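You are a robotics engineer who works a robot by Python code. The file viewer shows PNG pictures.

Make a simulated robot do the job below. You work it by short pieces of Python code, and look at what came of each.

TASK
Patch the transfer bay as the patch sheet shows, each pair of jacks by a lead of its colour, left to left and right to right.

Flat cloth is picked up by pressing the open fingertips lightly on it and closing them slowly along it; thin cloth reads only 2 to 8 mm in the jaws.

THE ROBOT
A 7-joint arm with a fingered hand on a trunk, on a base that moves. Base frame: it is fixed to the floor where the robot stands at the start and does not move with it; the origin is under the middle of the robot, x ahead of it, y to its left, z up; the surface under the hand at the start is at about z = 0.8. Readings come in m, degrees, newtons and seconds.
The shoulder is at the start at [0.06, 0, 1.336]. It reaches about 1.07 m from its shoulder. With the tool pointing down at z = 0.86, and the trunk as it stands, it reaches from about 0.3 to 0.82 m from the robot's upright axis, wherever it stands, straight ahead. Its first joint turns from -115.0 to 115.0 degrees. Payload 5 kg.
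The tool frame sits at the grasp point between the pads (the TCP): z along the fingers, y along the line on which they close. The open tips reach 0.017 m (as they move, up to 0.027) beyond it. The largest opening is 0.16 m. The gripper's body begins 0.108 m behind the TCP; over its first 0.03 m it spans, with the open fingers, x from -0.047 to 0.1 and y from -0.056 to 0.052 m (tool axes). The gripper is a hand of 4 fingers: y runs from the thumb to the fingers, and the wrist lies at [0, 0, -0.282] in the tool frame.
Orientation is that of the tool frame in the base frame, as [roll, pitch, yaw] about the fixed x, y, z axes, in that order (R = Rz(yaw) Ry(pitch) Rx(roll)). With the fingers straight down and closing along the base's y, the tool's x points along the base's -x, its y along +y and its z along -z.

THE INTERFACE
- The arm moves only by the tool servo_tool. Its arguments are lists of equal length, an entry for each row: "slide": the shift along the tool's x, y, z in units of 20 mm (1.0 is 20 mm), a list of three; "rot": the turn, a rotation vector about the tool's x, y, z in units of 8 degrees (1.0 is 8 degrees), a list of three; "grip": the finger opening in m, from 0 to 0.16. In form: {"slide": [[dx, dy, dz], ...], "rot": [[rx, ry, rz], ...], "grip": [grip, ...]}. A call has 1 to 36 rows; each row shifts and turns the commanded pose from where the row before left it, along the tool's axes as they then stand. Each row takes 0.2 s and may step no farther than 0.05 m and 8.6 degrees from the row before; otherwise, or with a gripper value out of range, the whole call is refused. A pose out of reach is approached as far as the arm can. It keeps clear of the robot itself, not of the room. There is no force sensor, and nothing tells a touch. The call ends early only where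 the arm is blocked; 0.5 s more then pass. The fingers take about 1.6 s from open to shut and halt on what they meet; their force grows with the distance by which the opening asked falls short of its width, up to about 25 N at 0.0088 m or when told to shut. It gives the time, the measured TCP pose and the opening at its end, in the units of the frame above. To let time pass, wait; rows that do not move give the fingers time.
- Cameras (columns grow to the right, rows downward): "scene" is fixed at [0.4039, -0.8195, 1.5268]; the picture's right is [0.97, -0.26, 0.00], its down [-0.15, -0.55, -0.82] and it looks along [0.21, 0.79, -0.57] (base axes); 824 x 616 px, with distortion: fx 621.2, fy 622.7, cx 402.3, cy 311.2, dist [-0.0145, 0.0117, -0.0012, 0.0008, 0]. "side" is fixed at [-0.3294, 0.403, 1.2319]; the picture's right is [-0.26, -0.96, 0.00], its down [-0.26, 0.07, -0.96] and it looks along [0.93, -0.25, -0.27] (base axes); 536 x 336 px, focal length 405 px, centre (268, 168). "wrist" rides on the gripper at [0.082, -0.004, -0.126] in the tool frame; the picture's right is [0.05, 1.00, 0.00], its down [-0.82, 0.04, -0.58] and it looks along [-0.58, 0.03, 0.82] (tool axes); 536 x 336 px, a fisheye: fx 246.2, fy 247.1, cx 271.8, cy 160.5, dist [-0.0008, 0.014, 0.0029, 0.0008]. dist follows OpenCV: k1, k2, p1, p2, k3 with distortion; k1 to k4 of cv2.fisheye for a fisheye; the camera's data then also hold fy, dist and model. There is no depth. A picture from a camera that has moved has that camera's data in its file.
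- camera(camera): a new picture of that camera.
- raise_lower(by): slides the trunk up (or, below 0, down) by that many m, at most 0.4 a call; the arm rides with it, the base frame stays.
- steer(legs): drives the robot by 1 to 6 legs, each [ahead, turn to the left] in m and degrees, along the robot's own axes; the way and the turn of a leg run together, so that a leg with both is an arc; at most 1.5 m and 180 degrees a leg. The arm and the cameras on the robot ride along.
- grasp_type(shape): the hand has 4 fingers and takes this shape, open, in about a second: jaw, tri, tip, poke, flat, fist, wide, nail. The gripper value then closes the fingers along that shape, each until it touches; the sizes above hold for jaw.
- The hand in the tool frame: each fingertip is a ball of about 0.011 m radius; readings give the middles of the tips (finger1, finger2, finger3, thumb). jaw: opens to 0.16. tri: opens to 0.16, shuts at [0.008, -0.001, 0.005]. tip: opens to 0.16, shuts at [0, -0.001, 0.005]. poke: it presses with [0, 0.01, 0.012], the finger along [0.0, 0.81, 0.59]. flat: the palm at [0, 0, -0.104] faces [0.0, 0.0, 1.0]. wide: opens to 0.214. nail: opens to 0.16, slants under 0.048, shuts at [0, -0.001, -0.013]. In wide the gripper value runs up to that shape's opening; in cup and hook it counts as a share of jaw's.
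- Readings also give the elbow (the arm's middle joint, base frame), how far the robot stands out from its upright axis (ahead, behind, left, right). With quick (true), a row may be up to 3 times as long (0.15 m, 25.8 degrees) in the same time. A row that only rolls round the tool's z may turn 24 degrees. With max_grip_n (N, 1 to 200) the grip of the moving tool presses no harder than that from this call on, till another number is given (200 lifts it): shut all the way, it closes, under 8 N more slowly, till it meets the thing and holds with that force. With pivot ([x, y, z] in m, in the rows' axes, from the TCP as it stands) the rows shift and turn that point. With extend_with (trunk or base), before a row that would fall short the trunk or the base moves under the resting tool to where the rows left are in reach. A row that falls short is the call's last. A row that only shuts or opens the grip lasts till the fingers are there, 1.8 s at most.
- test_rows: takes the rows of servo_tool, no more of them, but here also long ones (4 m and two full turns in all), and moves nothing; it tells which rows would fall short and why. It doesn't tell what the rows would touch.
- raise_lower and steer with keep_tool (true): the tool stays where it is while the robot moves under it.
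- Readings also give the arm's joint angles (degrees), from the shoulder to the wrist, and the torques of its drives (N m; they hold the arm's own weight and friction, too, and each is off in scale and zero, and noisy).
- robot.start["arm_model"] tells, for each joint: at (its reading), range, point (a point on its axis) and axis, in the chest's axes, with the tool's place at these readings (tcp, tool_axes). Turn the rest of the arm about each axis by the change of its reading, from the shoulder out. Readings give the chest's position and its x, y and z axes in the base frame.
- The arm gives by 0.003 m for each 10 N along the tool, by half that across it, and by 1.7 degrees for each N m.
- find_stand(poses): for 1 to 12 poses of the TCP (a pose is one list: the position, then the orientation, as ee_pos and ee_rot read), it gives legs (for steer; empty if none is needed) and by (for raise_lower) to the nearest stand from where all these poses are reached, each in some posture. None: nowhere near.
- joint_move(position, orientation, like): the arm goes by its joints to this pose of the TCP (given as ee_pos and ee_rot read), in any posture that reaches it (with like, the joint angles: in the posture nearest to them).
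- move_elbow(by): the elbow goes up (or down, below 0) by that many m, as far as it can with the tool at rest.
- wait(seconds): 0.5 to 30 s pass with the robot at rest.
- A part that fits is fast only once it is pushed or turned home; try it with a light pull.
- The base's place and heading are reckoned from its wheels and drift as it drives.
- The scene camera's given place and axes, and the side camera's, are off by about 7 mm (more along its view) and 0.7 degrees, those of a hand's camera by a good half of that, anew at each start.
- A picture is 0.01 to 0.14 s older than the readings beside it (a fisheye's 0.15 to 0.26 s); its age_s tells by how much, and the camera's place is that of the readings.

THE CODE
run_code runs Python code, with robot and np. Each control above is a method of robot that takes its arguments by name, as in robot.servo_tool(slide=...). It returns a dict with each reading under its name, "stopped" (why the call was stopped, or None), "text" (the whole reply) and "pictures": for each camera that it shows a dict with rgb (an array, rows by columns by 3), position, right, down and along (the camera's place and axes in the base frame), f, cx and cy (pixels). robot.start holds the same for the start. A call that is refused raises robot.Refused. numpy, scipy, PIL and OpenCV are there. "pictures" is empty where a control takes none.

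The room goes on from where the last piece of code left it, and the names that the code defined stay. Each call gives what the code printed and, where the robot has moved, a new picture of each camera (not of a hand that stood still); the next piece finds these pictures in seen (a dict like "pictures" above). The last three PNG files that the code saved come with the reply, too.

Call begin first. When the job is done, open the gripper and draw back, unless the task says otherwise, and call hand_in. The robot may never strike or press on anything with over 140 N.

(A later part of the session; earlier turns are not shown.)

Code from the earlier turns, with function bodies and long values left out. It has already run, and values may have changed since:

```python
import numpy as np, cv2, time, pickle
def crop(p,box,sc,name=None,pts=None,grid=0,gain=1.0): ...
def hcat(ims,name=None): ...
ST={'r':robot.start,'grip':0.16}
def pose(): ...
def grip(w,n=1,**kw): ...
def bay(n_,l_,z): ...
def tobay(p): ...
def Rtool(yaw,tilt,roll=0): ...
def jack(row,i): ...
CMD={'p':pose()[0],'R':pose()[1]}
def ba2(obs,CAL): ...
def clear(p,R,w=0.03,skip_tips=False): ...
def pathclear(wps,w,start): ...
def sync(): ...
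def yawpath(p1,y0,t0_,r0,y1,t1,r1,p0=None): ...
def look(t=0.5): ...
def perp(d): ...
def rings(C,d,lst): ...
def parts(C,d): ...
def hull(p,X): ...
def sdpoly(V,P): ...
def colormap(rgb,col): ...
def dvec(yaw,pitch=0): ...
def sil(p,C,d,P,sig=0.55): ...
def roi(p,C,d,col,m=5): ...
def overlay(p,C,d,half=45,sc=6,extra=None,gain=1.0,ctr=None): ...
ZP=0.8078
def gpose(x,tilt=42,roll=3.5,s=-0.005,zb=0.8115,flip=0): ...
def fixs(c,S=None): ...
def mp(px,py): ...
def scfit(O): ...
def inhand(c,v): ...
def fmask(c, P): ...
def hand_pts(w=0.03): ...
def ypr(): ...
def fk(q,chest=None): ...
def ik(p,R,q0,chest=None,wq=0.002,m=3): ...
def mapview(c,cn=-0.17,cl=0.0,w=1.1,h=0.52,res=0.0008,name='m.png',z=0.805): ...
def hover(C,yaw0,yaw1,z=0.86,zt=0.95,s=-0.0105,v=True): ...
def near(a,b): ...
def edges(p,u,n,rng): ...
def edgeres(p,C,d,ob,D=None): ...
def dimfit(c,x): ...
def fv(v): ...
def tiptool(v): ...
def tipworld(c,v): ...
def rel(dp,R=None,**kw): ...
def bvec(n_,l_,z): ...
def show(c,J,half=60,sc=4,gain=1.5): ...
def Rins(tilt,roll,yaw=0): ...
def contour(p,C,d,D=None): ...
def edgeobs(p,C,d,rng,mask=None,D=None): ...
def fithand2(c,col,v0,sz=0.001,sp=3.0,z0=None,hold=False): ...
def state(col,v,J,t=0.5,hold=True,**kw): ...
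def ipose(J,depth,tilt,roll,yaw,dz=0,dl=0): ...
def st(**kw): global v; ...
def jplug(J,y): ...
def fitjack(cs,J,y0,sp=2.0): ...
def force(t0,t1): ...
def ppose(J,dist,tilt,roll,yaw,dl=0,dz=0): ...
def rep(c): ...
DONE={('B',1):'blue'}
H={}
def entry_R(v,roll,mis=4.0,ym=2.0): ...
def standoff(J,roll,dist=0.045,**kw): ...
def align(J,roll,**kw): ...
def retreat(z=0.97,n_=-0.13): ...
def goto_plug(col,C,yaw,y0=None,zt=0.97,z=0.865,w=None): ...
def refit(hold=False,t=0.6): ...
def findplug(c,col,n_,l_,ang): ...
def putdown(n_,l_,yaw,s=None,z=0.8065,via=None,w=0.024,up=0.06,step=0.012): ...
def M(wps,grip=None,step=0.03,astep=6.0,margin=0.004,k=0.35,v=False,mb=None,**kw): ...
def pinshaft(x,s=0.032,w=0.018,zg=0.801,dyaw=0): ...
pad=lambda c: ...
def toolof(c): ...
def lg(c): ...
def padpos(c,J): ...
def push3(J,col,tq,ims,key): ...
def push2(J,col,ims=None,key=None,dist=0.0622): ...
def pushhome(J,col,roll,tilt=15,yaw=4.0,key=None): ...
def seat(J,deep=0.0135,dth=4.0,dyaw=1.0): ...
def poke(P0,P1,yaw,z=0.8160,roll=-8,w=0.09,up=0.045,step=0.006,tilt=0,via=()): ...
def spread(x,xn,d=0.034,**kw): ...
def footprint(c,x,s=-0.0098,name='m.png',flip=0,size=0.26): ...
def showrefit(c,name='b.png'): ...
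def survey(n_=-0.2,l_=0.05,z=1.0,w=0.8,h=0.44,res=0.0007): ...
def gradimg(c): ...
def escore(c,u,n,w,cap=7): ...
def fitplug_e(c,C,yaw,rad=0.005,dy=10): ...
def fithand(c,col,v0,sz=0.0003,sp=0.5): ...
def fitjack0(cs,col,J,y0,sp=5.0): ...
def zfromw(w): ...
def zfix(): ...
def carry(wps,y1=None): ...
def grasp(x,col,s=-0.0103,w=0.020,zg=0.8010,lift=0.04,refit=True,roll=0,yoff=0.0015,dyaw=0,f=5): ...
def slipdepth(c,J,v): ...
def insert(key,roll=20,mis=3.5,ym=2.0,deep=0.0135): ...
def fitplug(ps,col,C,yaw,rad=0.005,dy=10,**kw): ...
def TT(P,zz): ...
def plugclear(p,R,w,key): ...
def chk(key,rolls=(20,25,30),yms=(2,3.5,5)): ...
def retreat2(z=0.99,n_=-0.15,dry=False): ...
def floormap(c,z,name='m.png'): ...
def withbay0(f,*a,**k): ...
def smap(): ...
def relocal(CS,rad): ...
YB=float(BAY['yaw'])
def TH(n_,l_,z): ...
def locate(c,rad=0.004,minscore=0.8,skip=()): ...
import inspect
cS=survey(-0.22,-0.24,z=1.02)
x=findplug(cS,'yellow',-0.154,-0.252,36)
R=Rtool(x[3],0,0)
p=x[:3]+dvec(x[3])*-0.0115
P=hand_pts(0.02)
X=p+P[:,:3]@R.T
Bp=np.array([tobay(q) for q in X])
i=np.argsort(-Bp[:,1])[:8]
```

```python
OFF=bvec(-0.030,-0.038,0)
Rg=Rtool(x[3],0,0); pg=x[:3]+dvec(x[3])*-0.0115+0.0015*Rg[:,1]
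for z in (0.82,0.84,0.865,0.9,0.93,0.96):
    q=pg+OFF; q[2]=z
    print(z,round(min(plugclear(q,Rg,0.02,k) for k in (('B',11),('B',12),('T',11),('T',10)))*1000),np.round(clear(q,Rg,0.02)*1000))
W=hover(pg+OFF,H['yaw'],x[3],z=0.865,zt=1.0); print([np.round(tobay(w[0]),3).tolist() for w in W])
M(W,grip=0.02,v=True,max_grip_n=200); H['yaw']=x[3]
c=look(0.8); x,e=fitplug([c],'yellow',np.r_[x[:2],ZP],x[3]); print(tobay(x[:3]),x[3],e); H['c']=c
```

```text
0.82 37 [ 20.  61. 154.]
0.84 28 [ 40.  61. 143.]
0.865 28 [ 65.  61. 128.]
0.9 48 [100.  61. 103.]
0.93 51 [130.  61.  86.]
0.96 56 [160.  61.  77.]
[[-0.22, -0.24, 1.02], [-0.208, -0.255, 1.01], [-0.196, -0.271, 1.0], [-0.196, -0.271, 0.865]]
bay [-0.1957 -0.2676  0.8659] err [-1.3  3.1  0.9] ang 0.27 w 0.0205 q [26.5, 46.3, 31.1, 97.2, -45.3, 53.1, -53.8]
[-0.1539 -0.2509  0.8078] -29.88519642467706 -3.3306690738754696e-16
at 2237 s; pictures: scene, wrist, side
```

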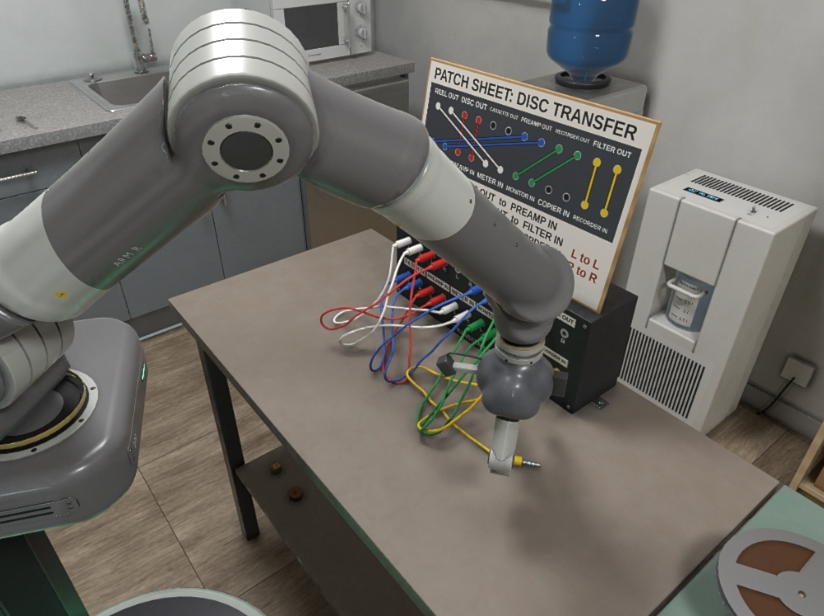

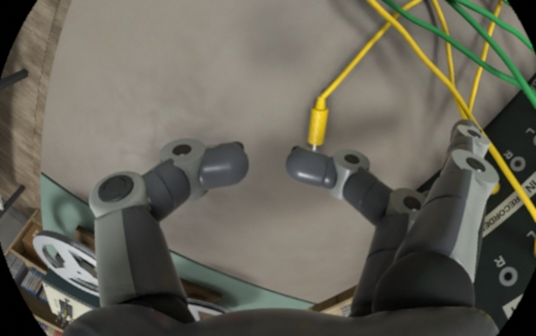

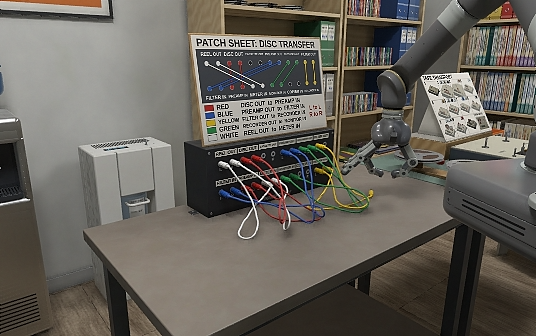

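```python
Rg=Rtool(x[3],0,0); pg=x[:3]+dvec(x[3])*-0.0115+0.0015*Rg[:,1]
q=pg+OFF; q[2]=0.822; M([(q,Rg)],step=0.01,margin=-0.01,k=0.5,v=True)
q=pg.copy(); q[2]=0.821; print(round(plugclear(q,Rg,0.02,('B',12))*1000))
M([(q,Rg)],step=0.008,margin=-0.01,k=0.5,v=True); c0=look(0.8)
x2,e=fitplug([c0],'yellow',x[:3],x[3]); print('refit',np.round((x2-x)[:2]*1000,1),round(x2[3]-x[3],1),round(e,2),tobay(c0['tp2']))
hcat([crop(c0,(205,75,325,225),3),crop(c0,(400,60,536,230),2.6)],'a.png')
```

```text
bay [-0.1898 -0.2799  0.8212] err [ 0.2 -1.1 -0.8] ang 0.38 w 0.0205 q [25.2, 51.7, 28.8, 94.4, -46.6, 49.9, -53.1]
6
bay [-0.1583 -0.2425  0.8214] err [ 1.8 -1.1  0.4] ang 0.21 w 0.0205 q [20.0, 52.9, 28.6, 91.8, -46.6, 51.3, -50.1]
refit [ 1.3 -0.6] 0.9 0.05 [-0.1584 -0.2413  0.8222]
at 2241 s; pictures: scene, wrist, side, a.png
```

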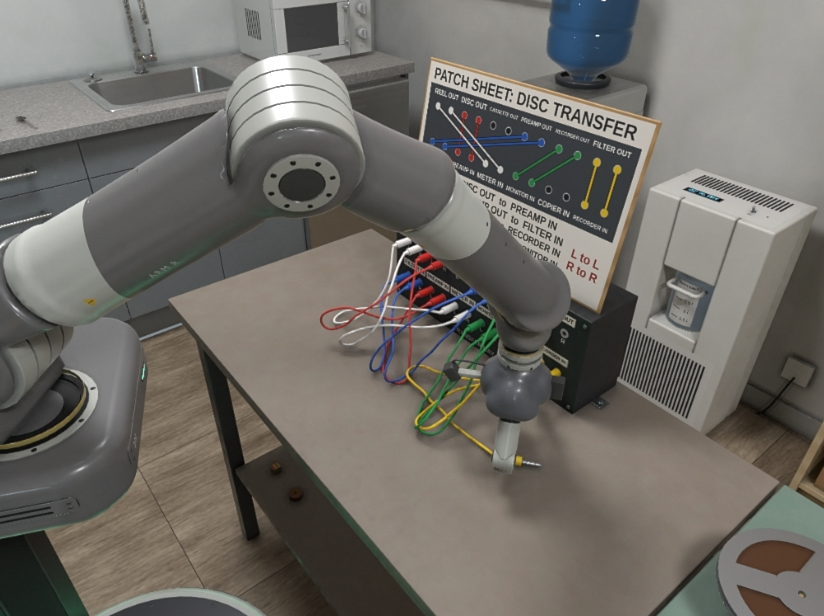

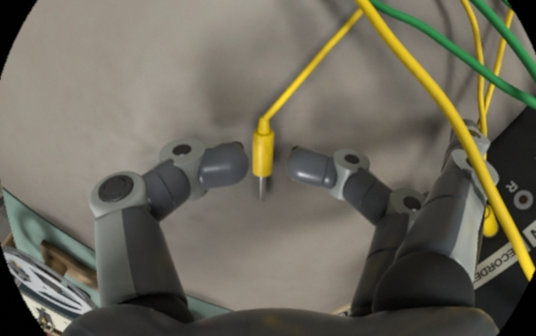

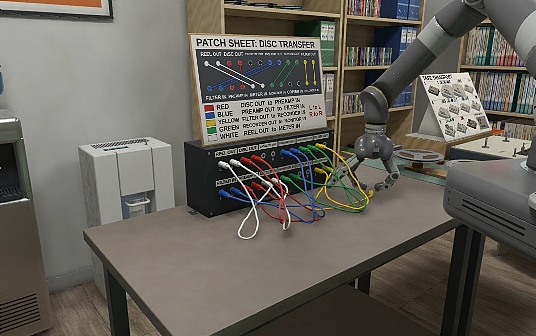

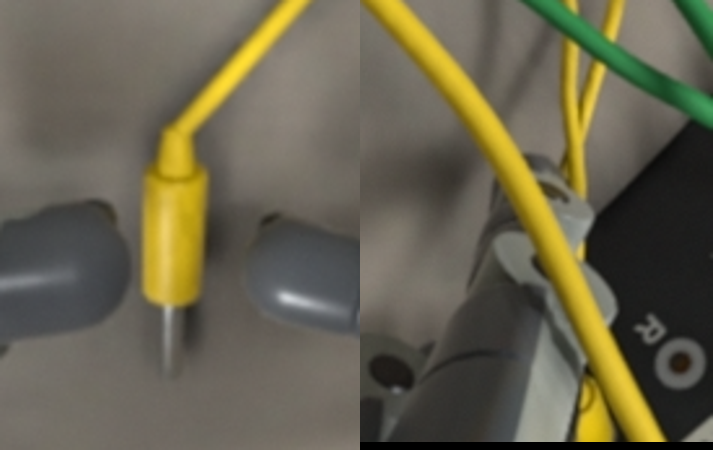

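```python
x=x2; col='yellow'; s=-0.0115
CMD['p']=CMD['p']+0.5*(c0['tp2']-CMD['p'])
R=Rtool(x[3],0,0); p=x[:3]+dvec(x[3])*s+0.0015*R[:,1]
p[2]=0.814; M([(p,R)],step=0.008,margin=-0.01,k=0.3)
p=p.copy(); p[2]=0.801; r=M([(p,R)],step=0.004,margin=-0.02,k=0); zd=pose()[0][2]
r=grip(0.0,max_grip_n=5); c1=look(0.6); zs=c1['tp2'][2]
r=M([(p+[0,0,0.018],R)],step=0.006,margin=-0.03,k=0.3,mb=-0.002); c2=look(); H['yaw']=x[3]
z0=float(np.clip(0.5*(-(ZP-(2*zs+zd)/3)-0.0007)+0.5*(zfromw(c2['w'])-0.0005),-0.008,-0.003)); print('z down %.4f shut %.4f  w %.4f %.4f z0 %.1f'%(zd,zs,c1['w'],c2['w'],z0*1000),'q',r['joint angles'])
ok=c2['w']>0.002; v=np.array([s,-0.001,z0,0,0]); ob=None
if ok:
    v,ob,e=fithand2(c2,col,v,sz=0.0007,sp=3,z0=z0); print('in hand',fv(v),'tip',np.round(tiptool(v)[0]*1000,1),round(e,2))
hcat([crop(c0,(205,95,325,225),2.6),crop(c1,(205,95,325,225),2.6),overlay(c2,*inhand(c2,v),half=55,sc=3,ctr=(265,178),extra=None if ob is None else ob[0][ob[2]>0.3])],'a.png')
H.update(v=v,z0=z0,col=col,x=x,c=c2,ok=ok); print(ok)
```

```text
z down 0.8017 shut 0.8037  w 0.0048 0.0047 z0 -4.7 q [20.3, 53.2, 29.0, 92.1, -47.8, 51.0, -49.8]
in hand [-9.9  -0.37 -4.8   0.25  0.39] tip [-55.1  -0.2  -5.1] 1.07
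True
at 2247 s; pictures: scene, wrist, side, a.png
```

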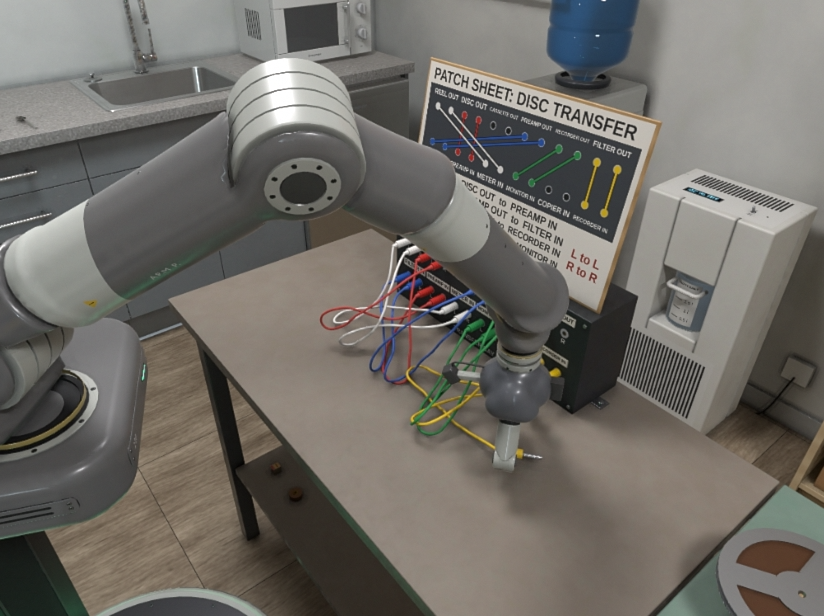

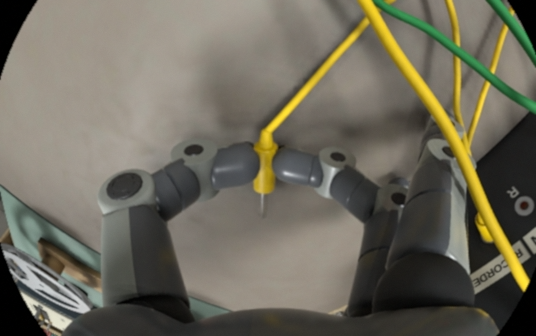

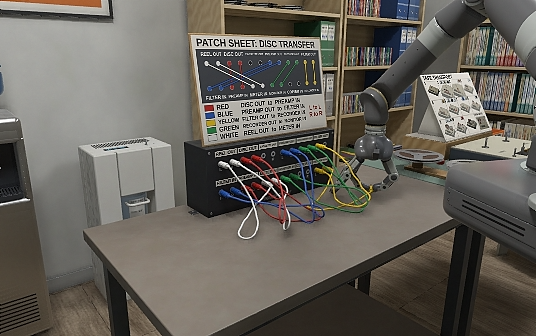

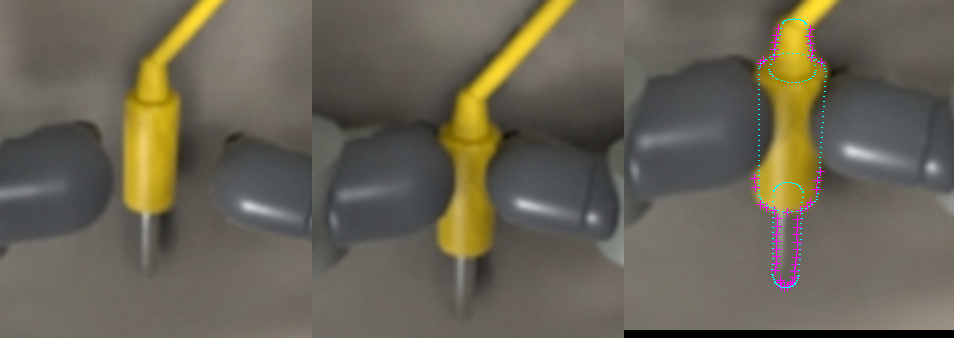

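```python
ya=YB-90+12
ok=carry([(-0.203,-0.245,0.823,ya),(-0.200,-0.240,0.89,ya)]); print(ok,fv(H['v']))
```

```text
bay [-0.2002 -0.2387  0.8902] err [-0.7  1.1  0.2] ang 0.30 w 0.0043 q [22.5, 41.5, 28.4, 100.3, -40.3, 52.7, -30.3]
refit [-10.03  -0.37  -4.64   0.51   0.06] tip [-55.2   0.   -4.7] e 0.94 w 0.0043
tip moved 0.5 mm
True [-9.96 -0.37 -4.72  0.38  0.22]
at 2251 s; pictures: scene, wrist, side, d.png
```

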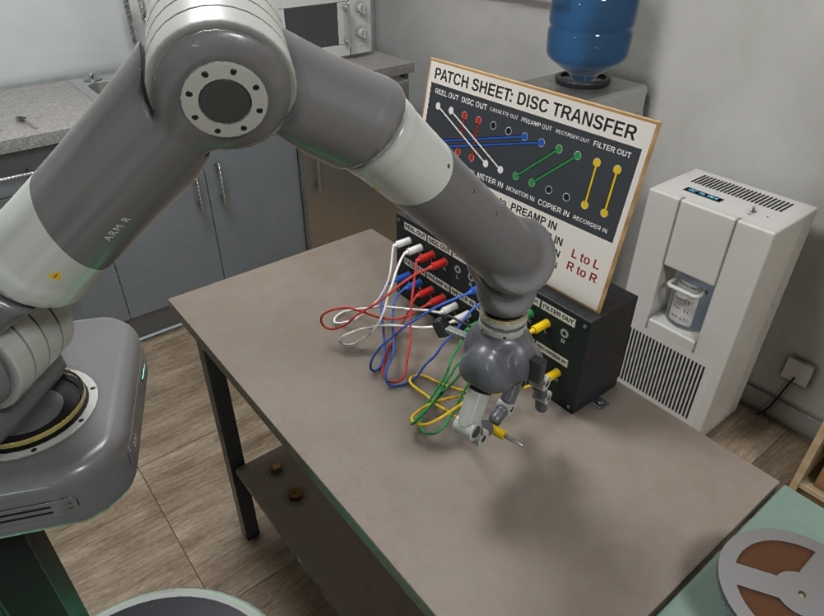

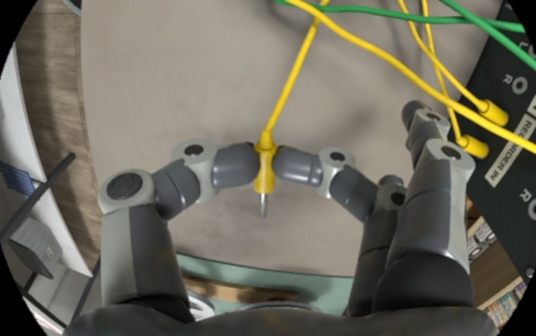

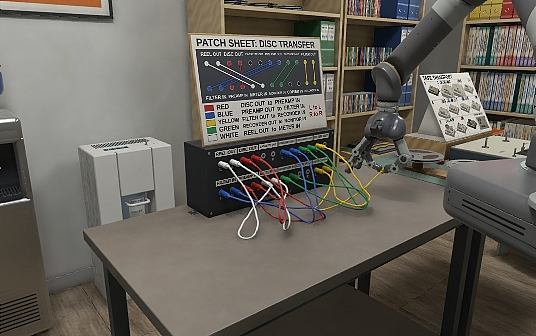

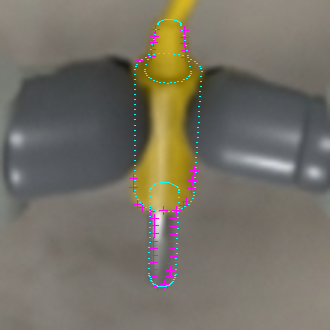

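```python
ok=carry([(-0.198,-0.238,0.965,ya),(-0.165,-0.215,0.975,YB-45),(-0.125,-0.200,0.975,YB)]); print(ok,fv(H['v']))
chk(('T',12),(20,),(2,2.5))
```

```text
bay [-0.1247 -0.2     0.9748] err [ 0.3  0.1 -0.2] ang 0.42 w 0.0043 q [23.2, 44.3, 42.7, 86.9, -52.7, 72.3, -105.8]
refit [-10.41  -0.41  -4.84  -0.3    0.01] tip [-55.6  -0.7  -4.9] e 1.10 w 0.0043
tip moved 0.7 mm
True [-10.18  -0.39  -4.78   0.04   0.12]
20 2 [ 3.4 20.   2. ] [[123.7, 10.8, 27.0], [122.3, 7.7, 24.5], [119.5, 4.1, 22.3]]
20 2.5 [ 3.4 20.   2.5] [[123.6, 11.6, 27.7], [122.2, 8.5, 25.2], [119.3, 4.9, 23.0]]
at 2257 s; pictures: scene, wrist, side, d.png
```

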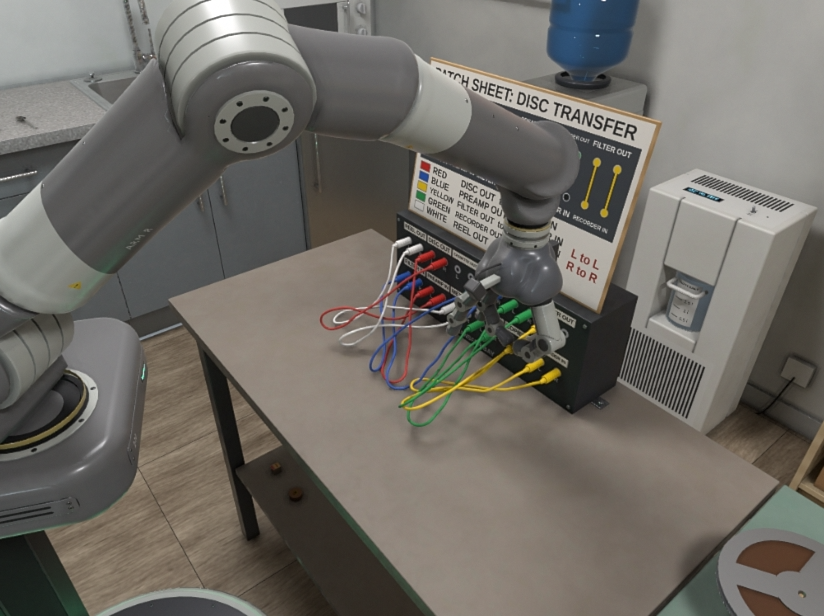

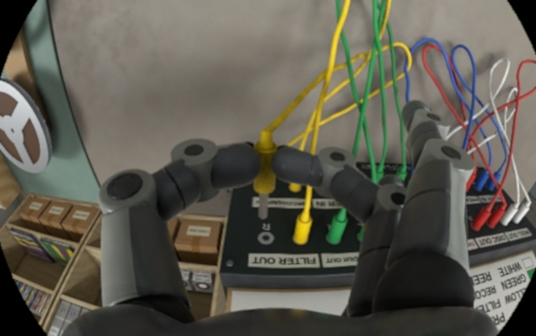

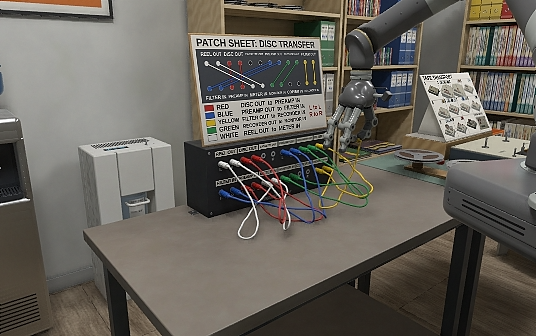

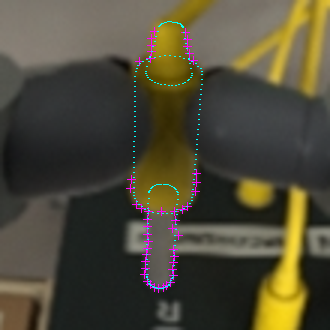

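```python
ok=insert(('T',12),roll=20,ym=2.2); print(ok)
```

```text
bay [-0.0999 -0.1947  0.9404] err [-0.8  2.  -0.7] ang 0.24 w 0.0043 q [30.6, 57.4, 48.9, 77.1, -42.7, 74.9, -122.2]
tip [[-14.7, -1.4, -0.9], [-8.6, 0.0, -0.0], [-4.7, -1.0, 0.1], [-0.6, 0.6, 0.4], [2.2, 1.1, 0.2], [4.2, -0.0, -0.4]] [ 6.2  0.1 -0.4] v [-10.37  -0.51  -4.78  -0.14   0.11] rings 2
entered: F [ 0.6 -0.1 -0.4] slip 0.7 depth 5.4
seat: F [ 1.3 -0.4  1.4] slip 0.7 depth 9.1 off [ 0.2 -0.6 -4.3] clear 8.2
seat: F [4.8 0.9 0.2] slip 1.5 depth 11.0 off [ 0.3 -0.7 -3. ] clear 5.1
SEATED
True
at 2272 s; pictures: scene, wrist, side, b.png
```

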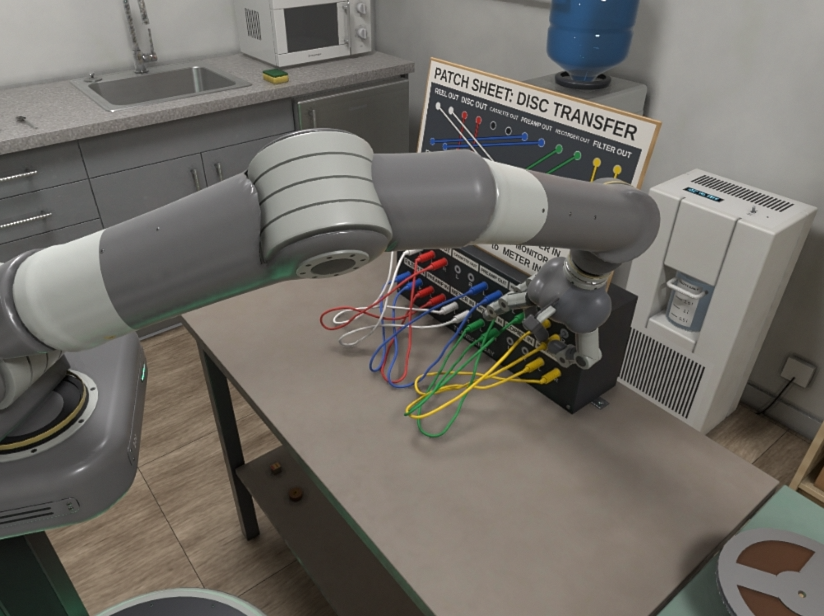

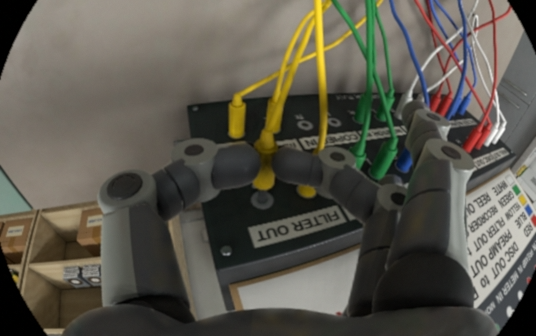

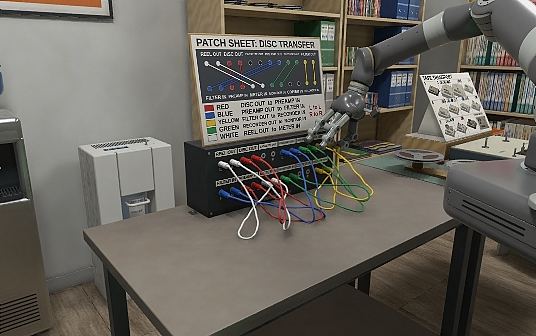

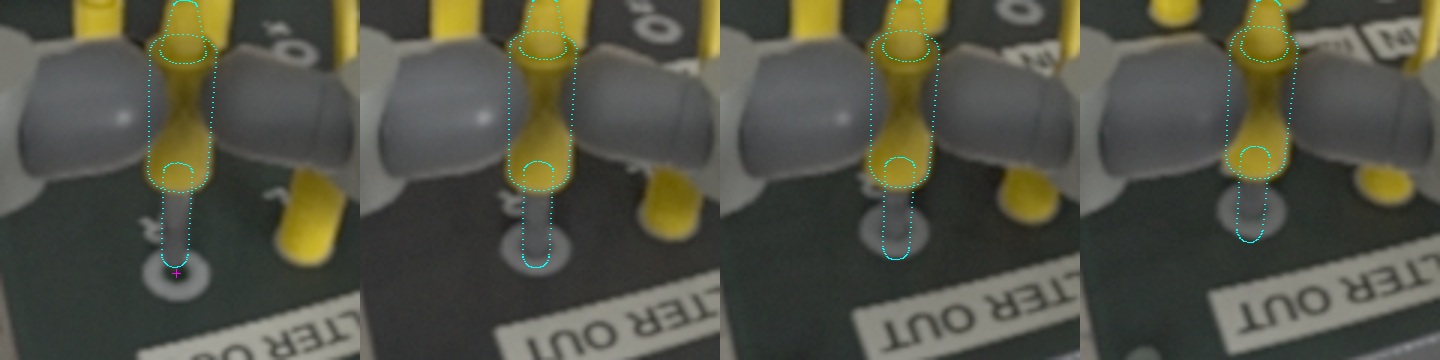

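```python
ok=pushhome(jack('T',12),'yellow',20,key=('T',12)); print(ok)
```

```text
released: depth 8.6 yaw 0.3 e 0.25
start: pad [-54.9   0.9  -0.8] F [2.1 0.4 0.5] w 0.0013
push (pad,F,w) [(-50.7, 10.3, 0.0013), (-42.9, 11.2, 0.0011), (-40.1, 12.0, 0.0012), (-39.2, 18.8, 0.001), (-38.6, 25.0, 0.0016)] lat [ 0. -1.]
final depth 29.6 e 0.25
True
at 2294 s; pictures: scene, wrist, side, c.png
```

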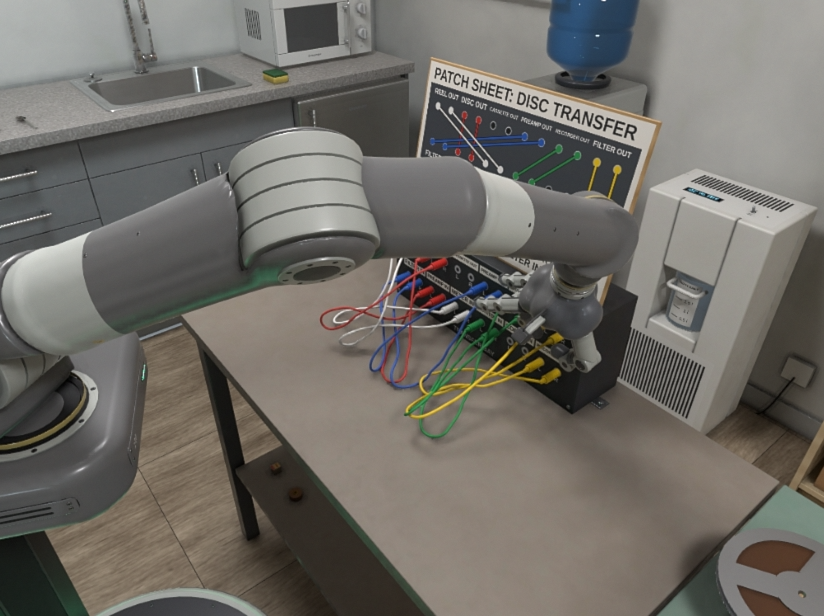

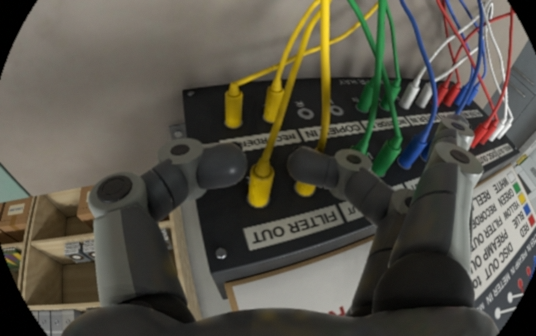

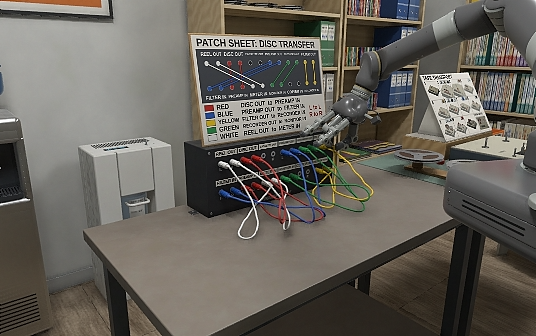

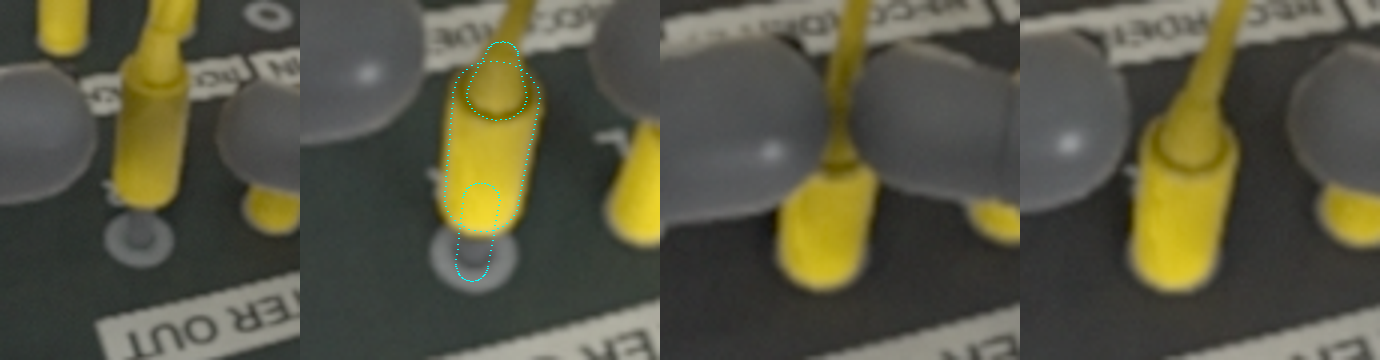

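```python
retreat(z=1.02)
print(DONE if len(str(DONE))<1500 else list(DONE))
FIN=[]
grip(0.16,max_grip_n=200)
for l_ in (-0.17,-0.06,0.05,0.16):
    M([(bay(-0.13,l_,1.01),Rtool(YB,0))],step=0.02,margin=0.004)
    c=look(1.0); FIN.append(c)
print([k for k in FIN[0].keys()])
hcat([crop(FIN[0],(150,130,400,300),2.6),crop(FIN[1],(150,130,400,300),2.6)],'a.png')
hcat([crop(FIN[2],(150,130,400,300),2.6),crop(FIN[3],(150,130,400,300),2.6)],'b.png')
```

```text
{('B', 1): 'blue', ('B', 2): 'blue', ('B', 3): 'red', ('B', 4): 'red', ('B', 5): 'white', ('B', 6): 'white', ('T', 1): 'white', ('T', 2): 'white', ('T', 3): 'red', ('T', 4): 'red', ('B', 7): 'green', ('B', 8): 'green', ('T', 7): 'blue', ('T', 8): 'blue', ('B', 11): 'yellow', ('B', 12): 'yellow', ('T', 9): 'green', ('T', 10): 'green', ('T', 11): 'yellow', ('T', 12): 'yellow'}
['position', 'right', 'down', 'along', 'f', 'cx', 'cy', 'fy', 'dist', 'model', 'age_s', 'rgb', 'tp', 'tR', 'tips', 'w', 'tp2', 'tR2']
at 2308 s; pictures: scene, wrist, side, a.png, b.png
```

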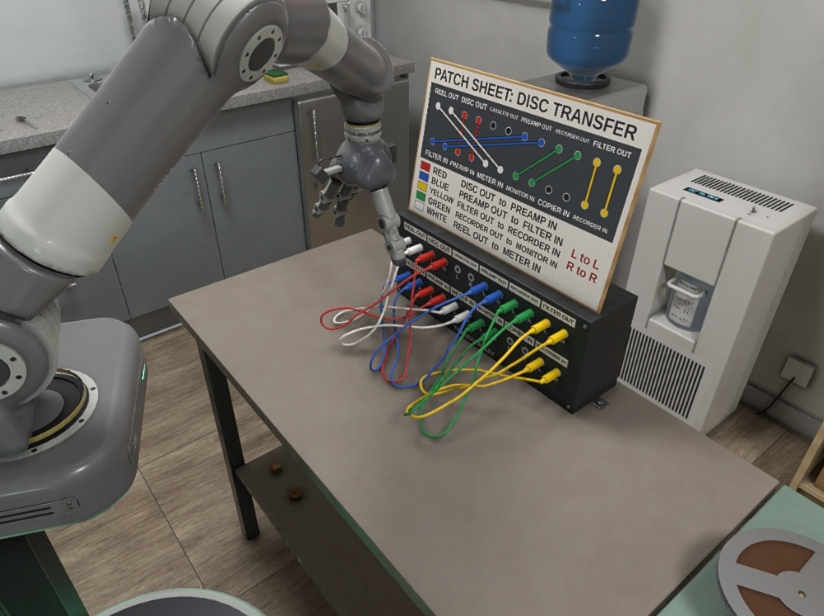

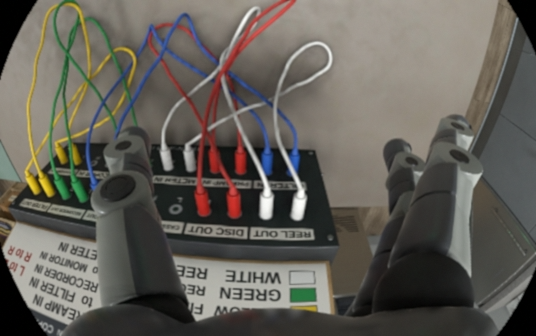

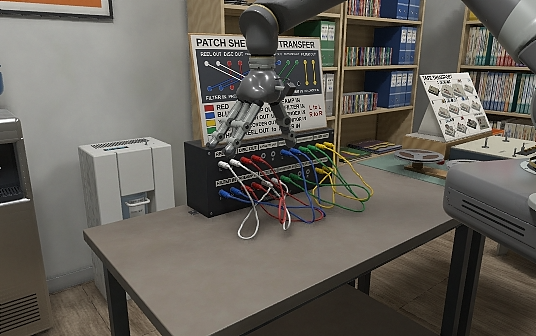

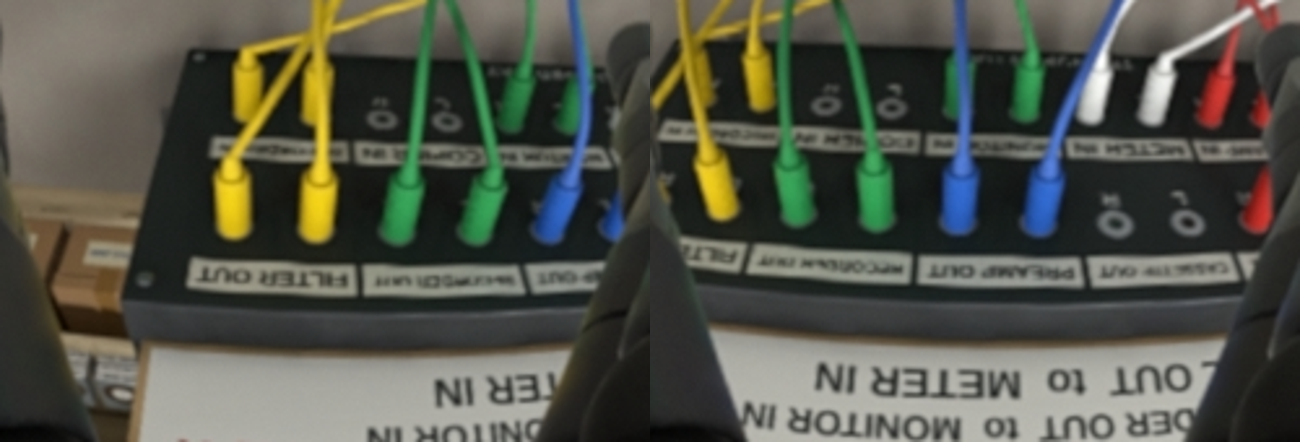

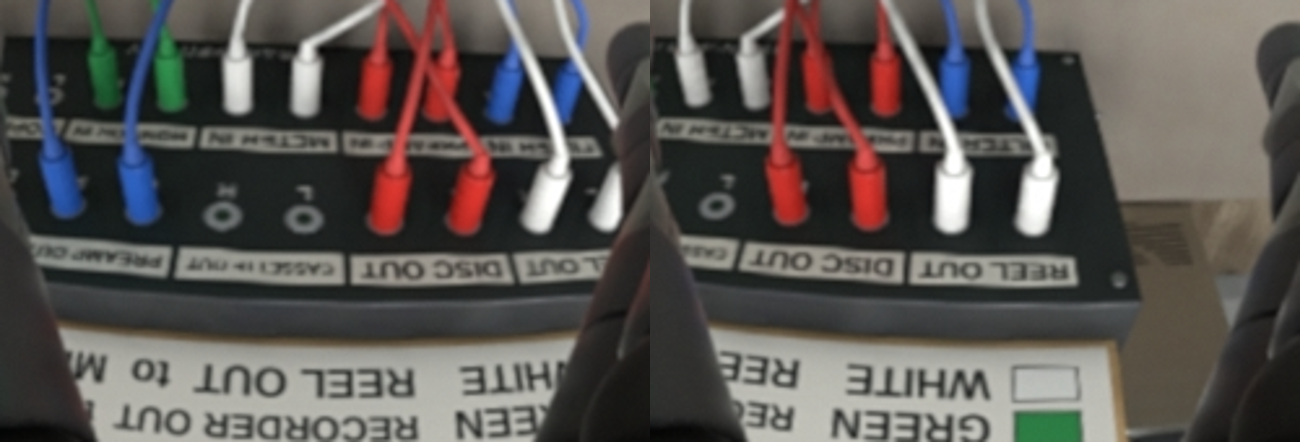

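```python
out={}
for key,col in sorted(DONE.items()):
    J=jack(*key); lj=tobay(J)[1]
    i=int(np.argmin([abs(lj-l_) for l_ in (-0.17,-0.06,0.05,0.16)]))
    try:
        c=locate(dict(FIN[i]))
        y,e=fitjack0([c],col,J,[0.028,0,0],sp=0.02); out[key]=(round(y[0]*1000,1),round(e,2))
    except Exception as ex: out[key]=str(ex)[:50]
print(out)
TOP=[]
for l_ in (0.12,0.0,-0.11):
    M([(bay(-0.17,l_,1.0),Rtool(YB,0))],step=0.02,margin=0.004)
    TOP.append(look(1.0))
from PIL import Image
for i,c in enumerate(TOP):
    Image.fromarray(np.ascontiguousarray(c['rgb'][0:290,120:420][::-1,::-1])).resize((1080,1044),Image.LANCZOS).save('t%d.png'%i)
```

```text
{('B', 1): (np.float64(24.1), 0.39), ('B', 2): (np.float64(25.6), 0.35), ('B', 3): (np.float64(29.0), 0.4), ('B', 4): (np.float64(28.7), 0.41), ('B', 5): (np.float64(27.0), np.float64(0.0)), ('B', 6): (np.float64(26.5), np.float64(0.0)), ('B', 7): (np.float64(30.3), 0.38), ('B', 8): (np.float64(30.8), 0.32), ('B', 11): (np.float64(25.5), 0.52), ('B', 12): (np.float64(29.8), 0.53), ('T', 1): (np.float64(27.0), np.float64(0.0)), ('T', 2): (np.float64(27.0), np.float64(0.0)), ('T', 3): (np.float64(28.7), 0.37), ('T', 4): (np.float64(28.8), 0.37), ('T', 7): (np.float64(29.1), 0.4), ('T', 8): (np.float64(28.7), 0.4), ('T', 9): (np.float64(28.3), 0.4), ('T', 10): (np.float64(28.4), 0.39), ('T', 11): (np.float64(27.3), 0.39), ('T', 12): (np.float64(28.0), 0.36)}
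at 2315 s; pictures: scene, wrist, side, t0.png, t1.png, t2.png
```

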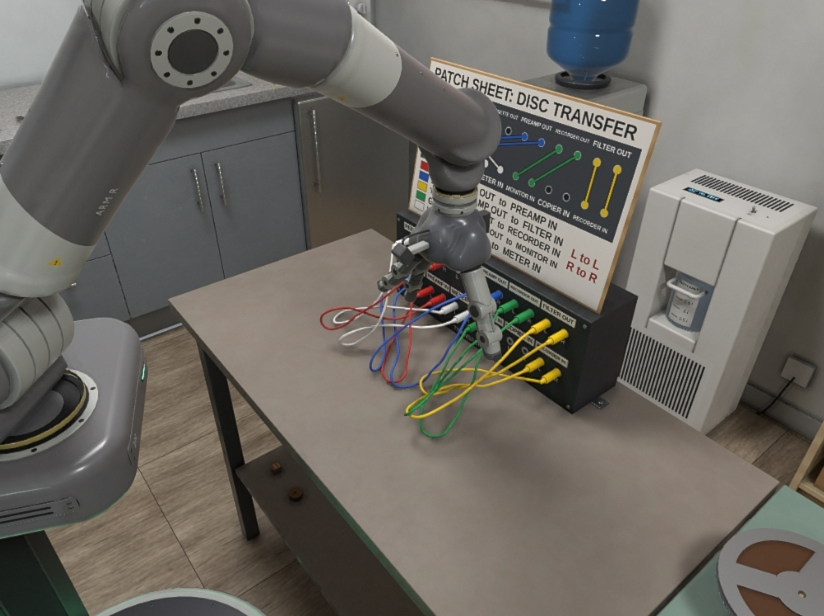

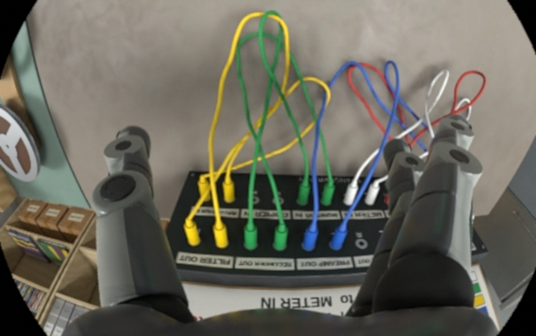

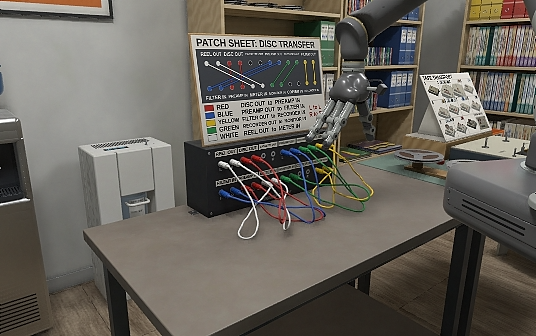

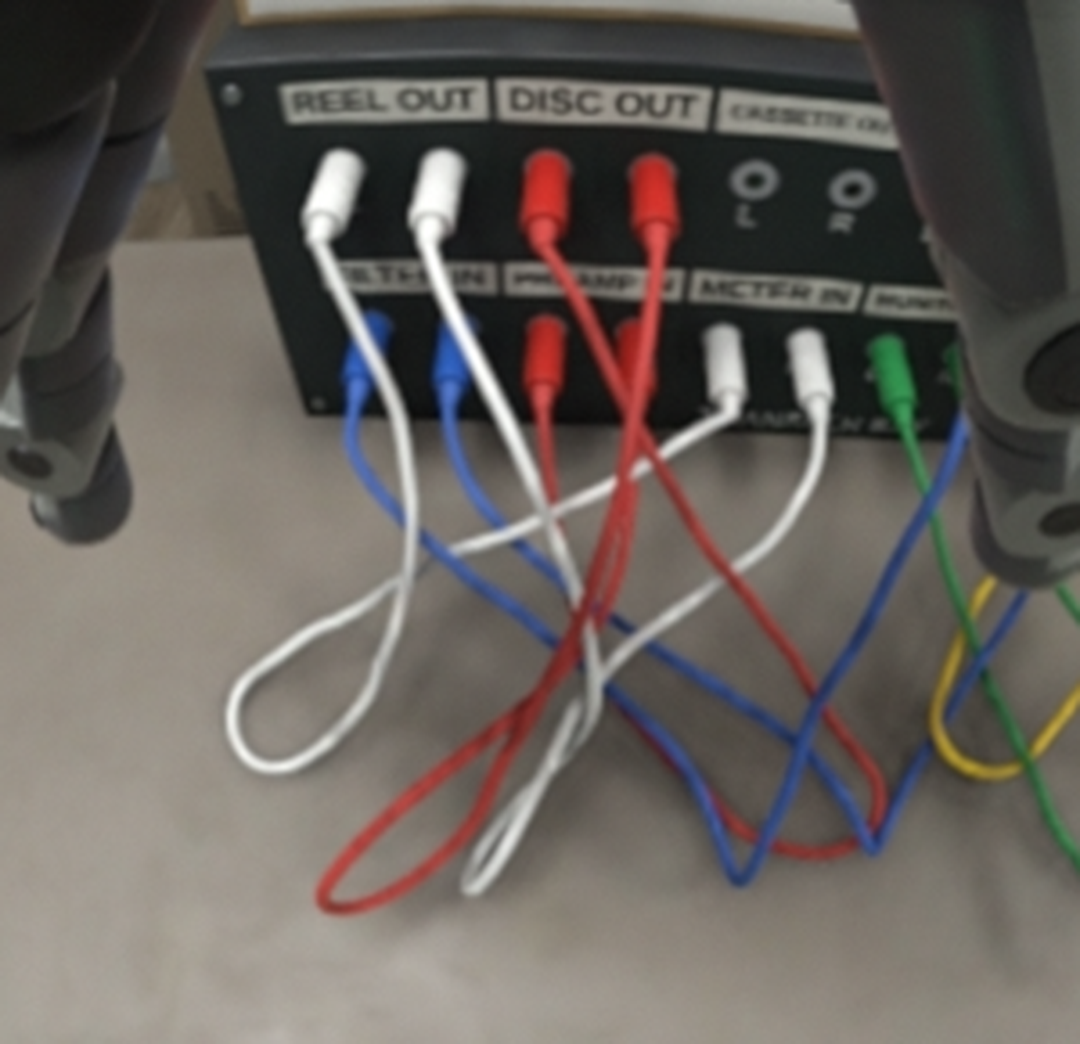

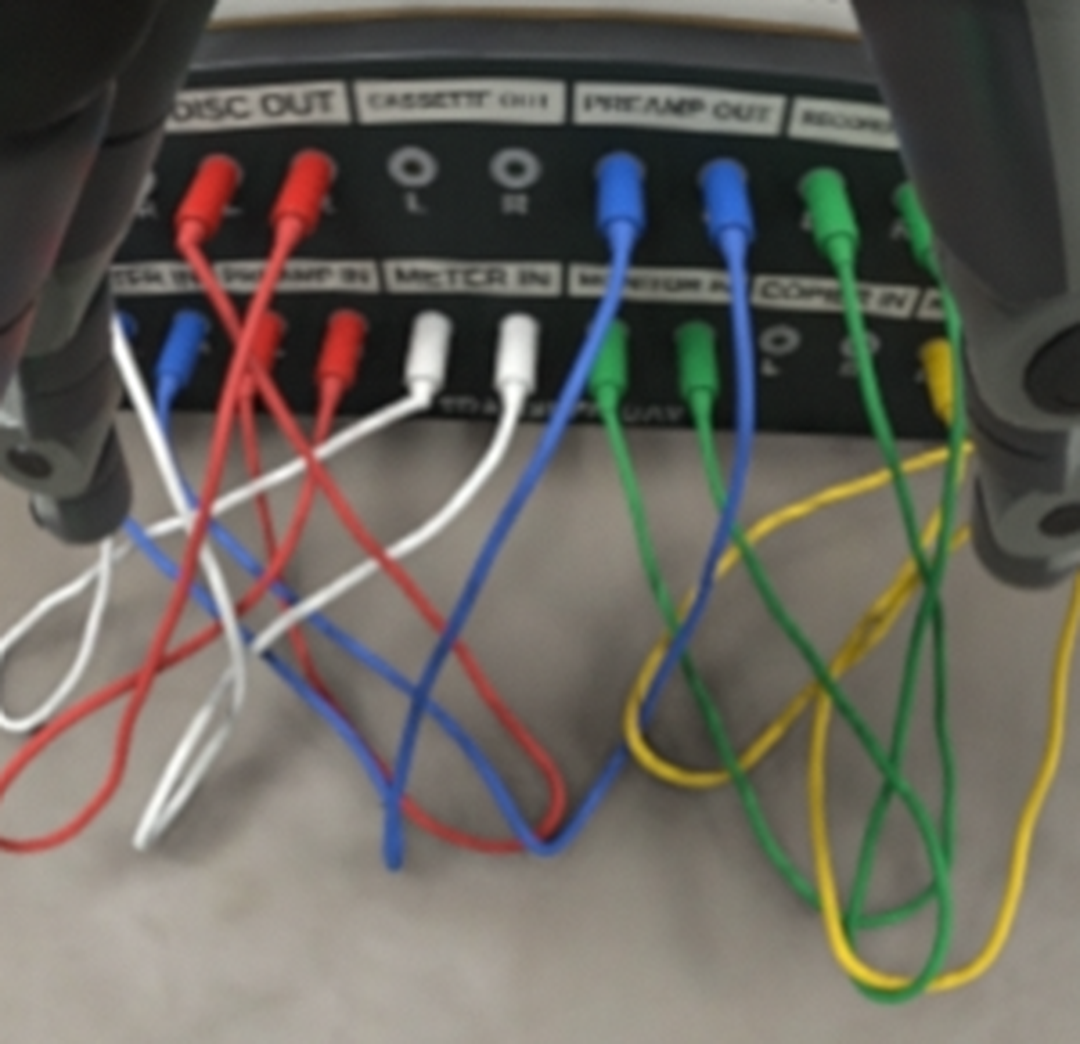

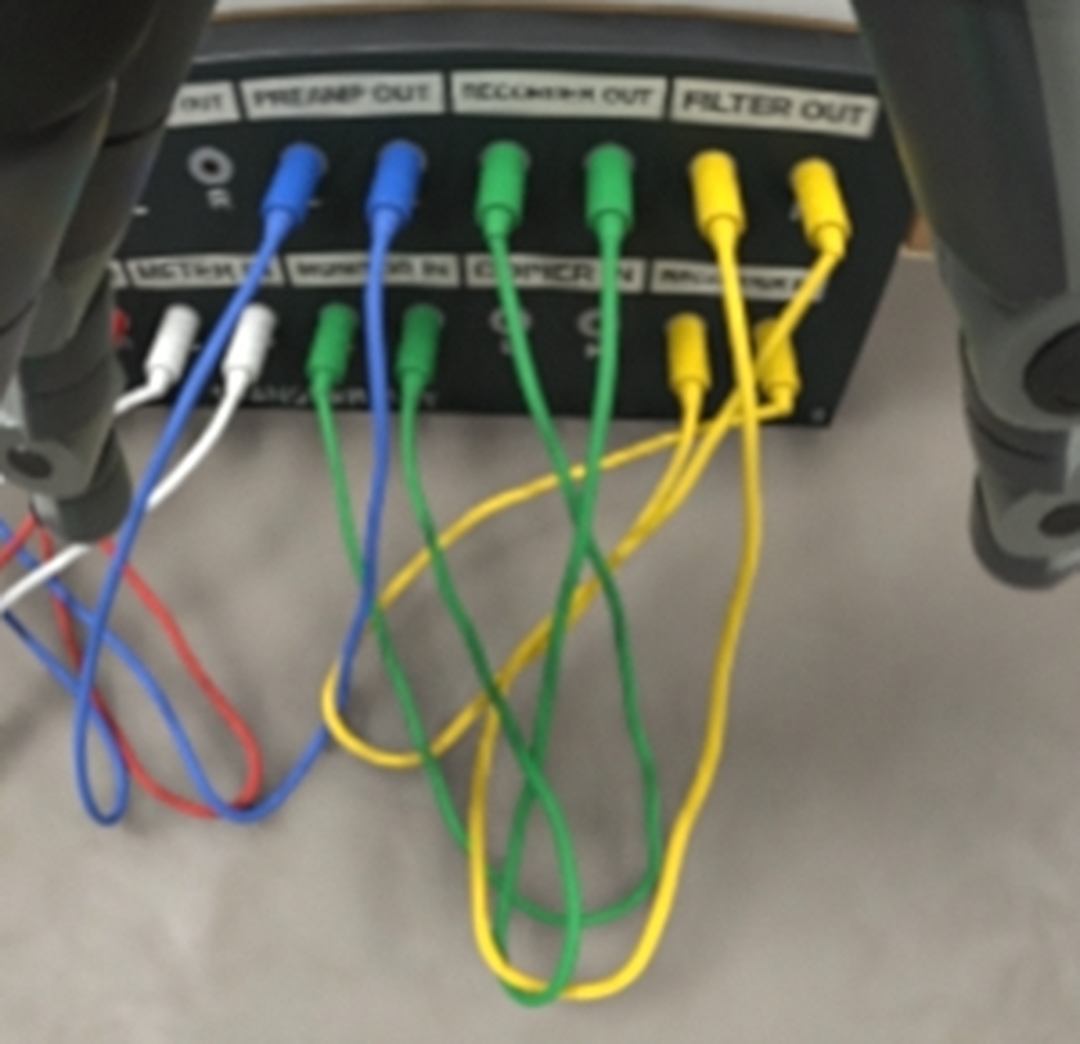

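```python
EX=[]
for n_,l_,z_ in ((-0.11,-0.125,1.0),(-0.11,-0.215,1.0),(-0.11,0.125,1.0),(-0.11,0.22,1.0)):
    M([(bay(n_,l_,z_),Rtool(YB,0))],step=0.02,margin=0.004)
    EX.append(look(1.0))
ims=[]
for key,idx in ((('B',11),0),(('B',12),1),(('B',11),1),(('B',2),2),(('B',1),2),(('B',2),3),(('B',1),3),(('B',3),2)):
    J=jack(*key); c=locate(dict(EX[idx])); y,e=fitjack0([c],DONE[key],J,[0.028,0,0],sp=0.02); print(key,idx,round(y[0]*1000,1),round(e,2),c.get('nring'))
    ims.append(overlay(c,*jplug(J,[0.029,0,0]),half=26,sc=6,gain=1.8))
hcat(ims[:4],'a.png'); hcat(ims[4:],'b.png')
hcat([crop(EX[0],(200,140,330,260),4,gain=1.6),crop(EX[2],(230,140,360,260),4,gain=1.6),crop(EX[3],(170,140,300,260),4,gain=1.6)],'c.png')
```

```text
('B', 11) 0 29.0 0.4 0
('B', 12) 1 29.9 0.36 0
('B', 11) 1 29.7 0.44 0
('B', 2) 2 30.4 0.46 2
('B', 1) 2 33.5 0.41 2
('B', 2) 3 31.3 0.32 1
('B', 1) 3 31.4 0.35 1
('B', 3) 2 29.9 0.45 2
at 2327 s; pictures: scene, wrist, side, a.png, b.png, c.png
```

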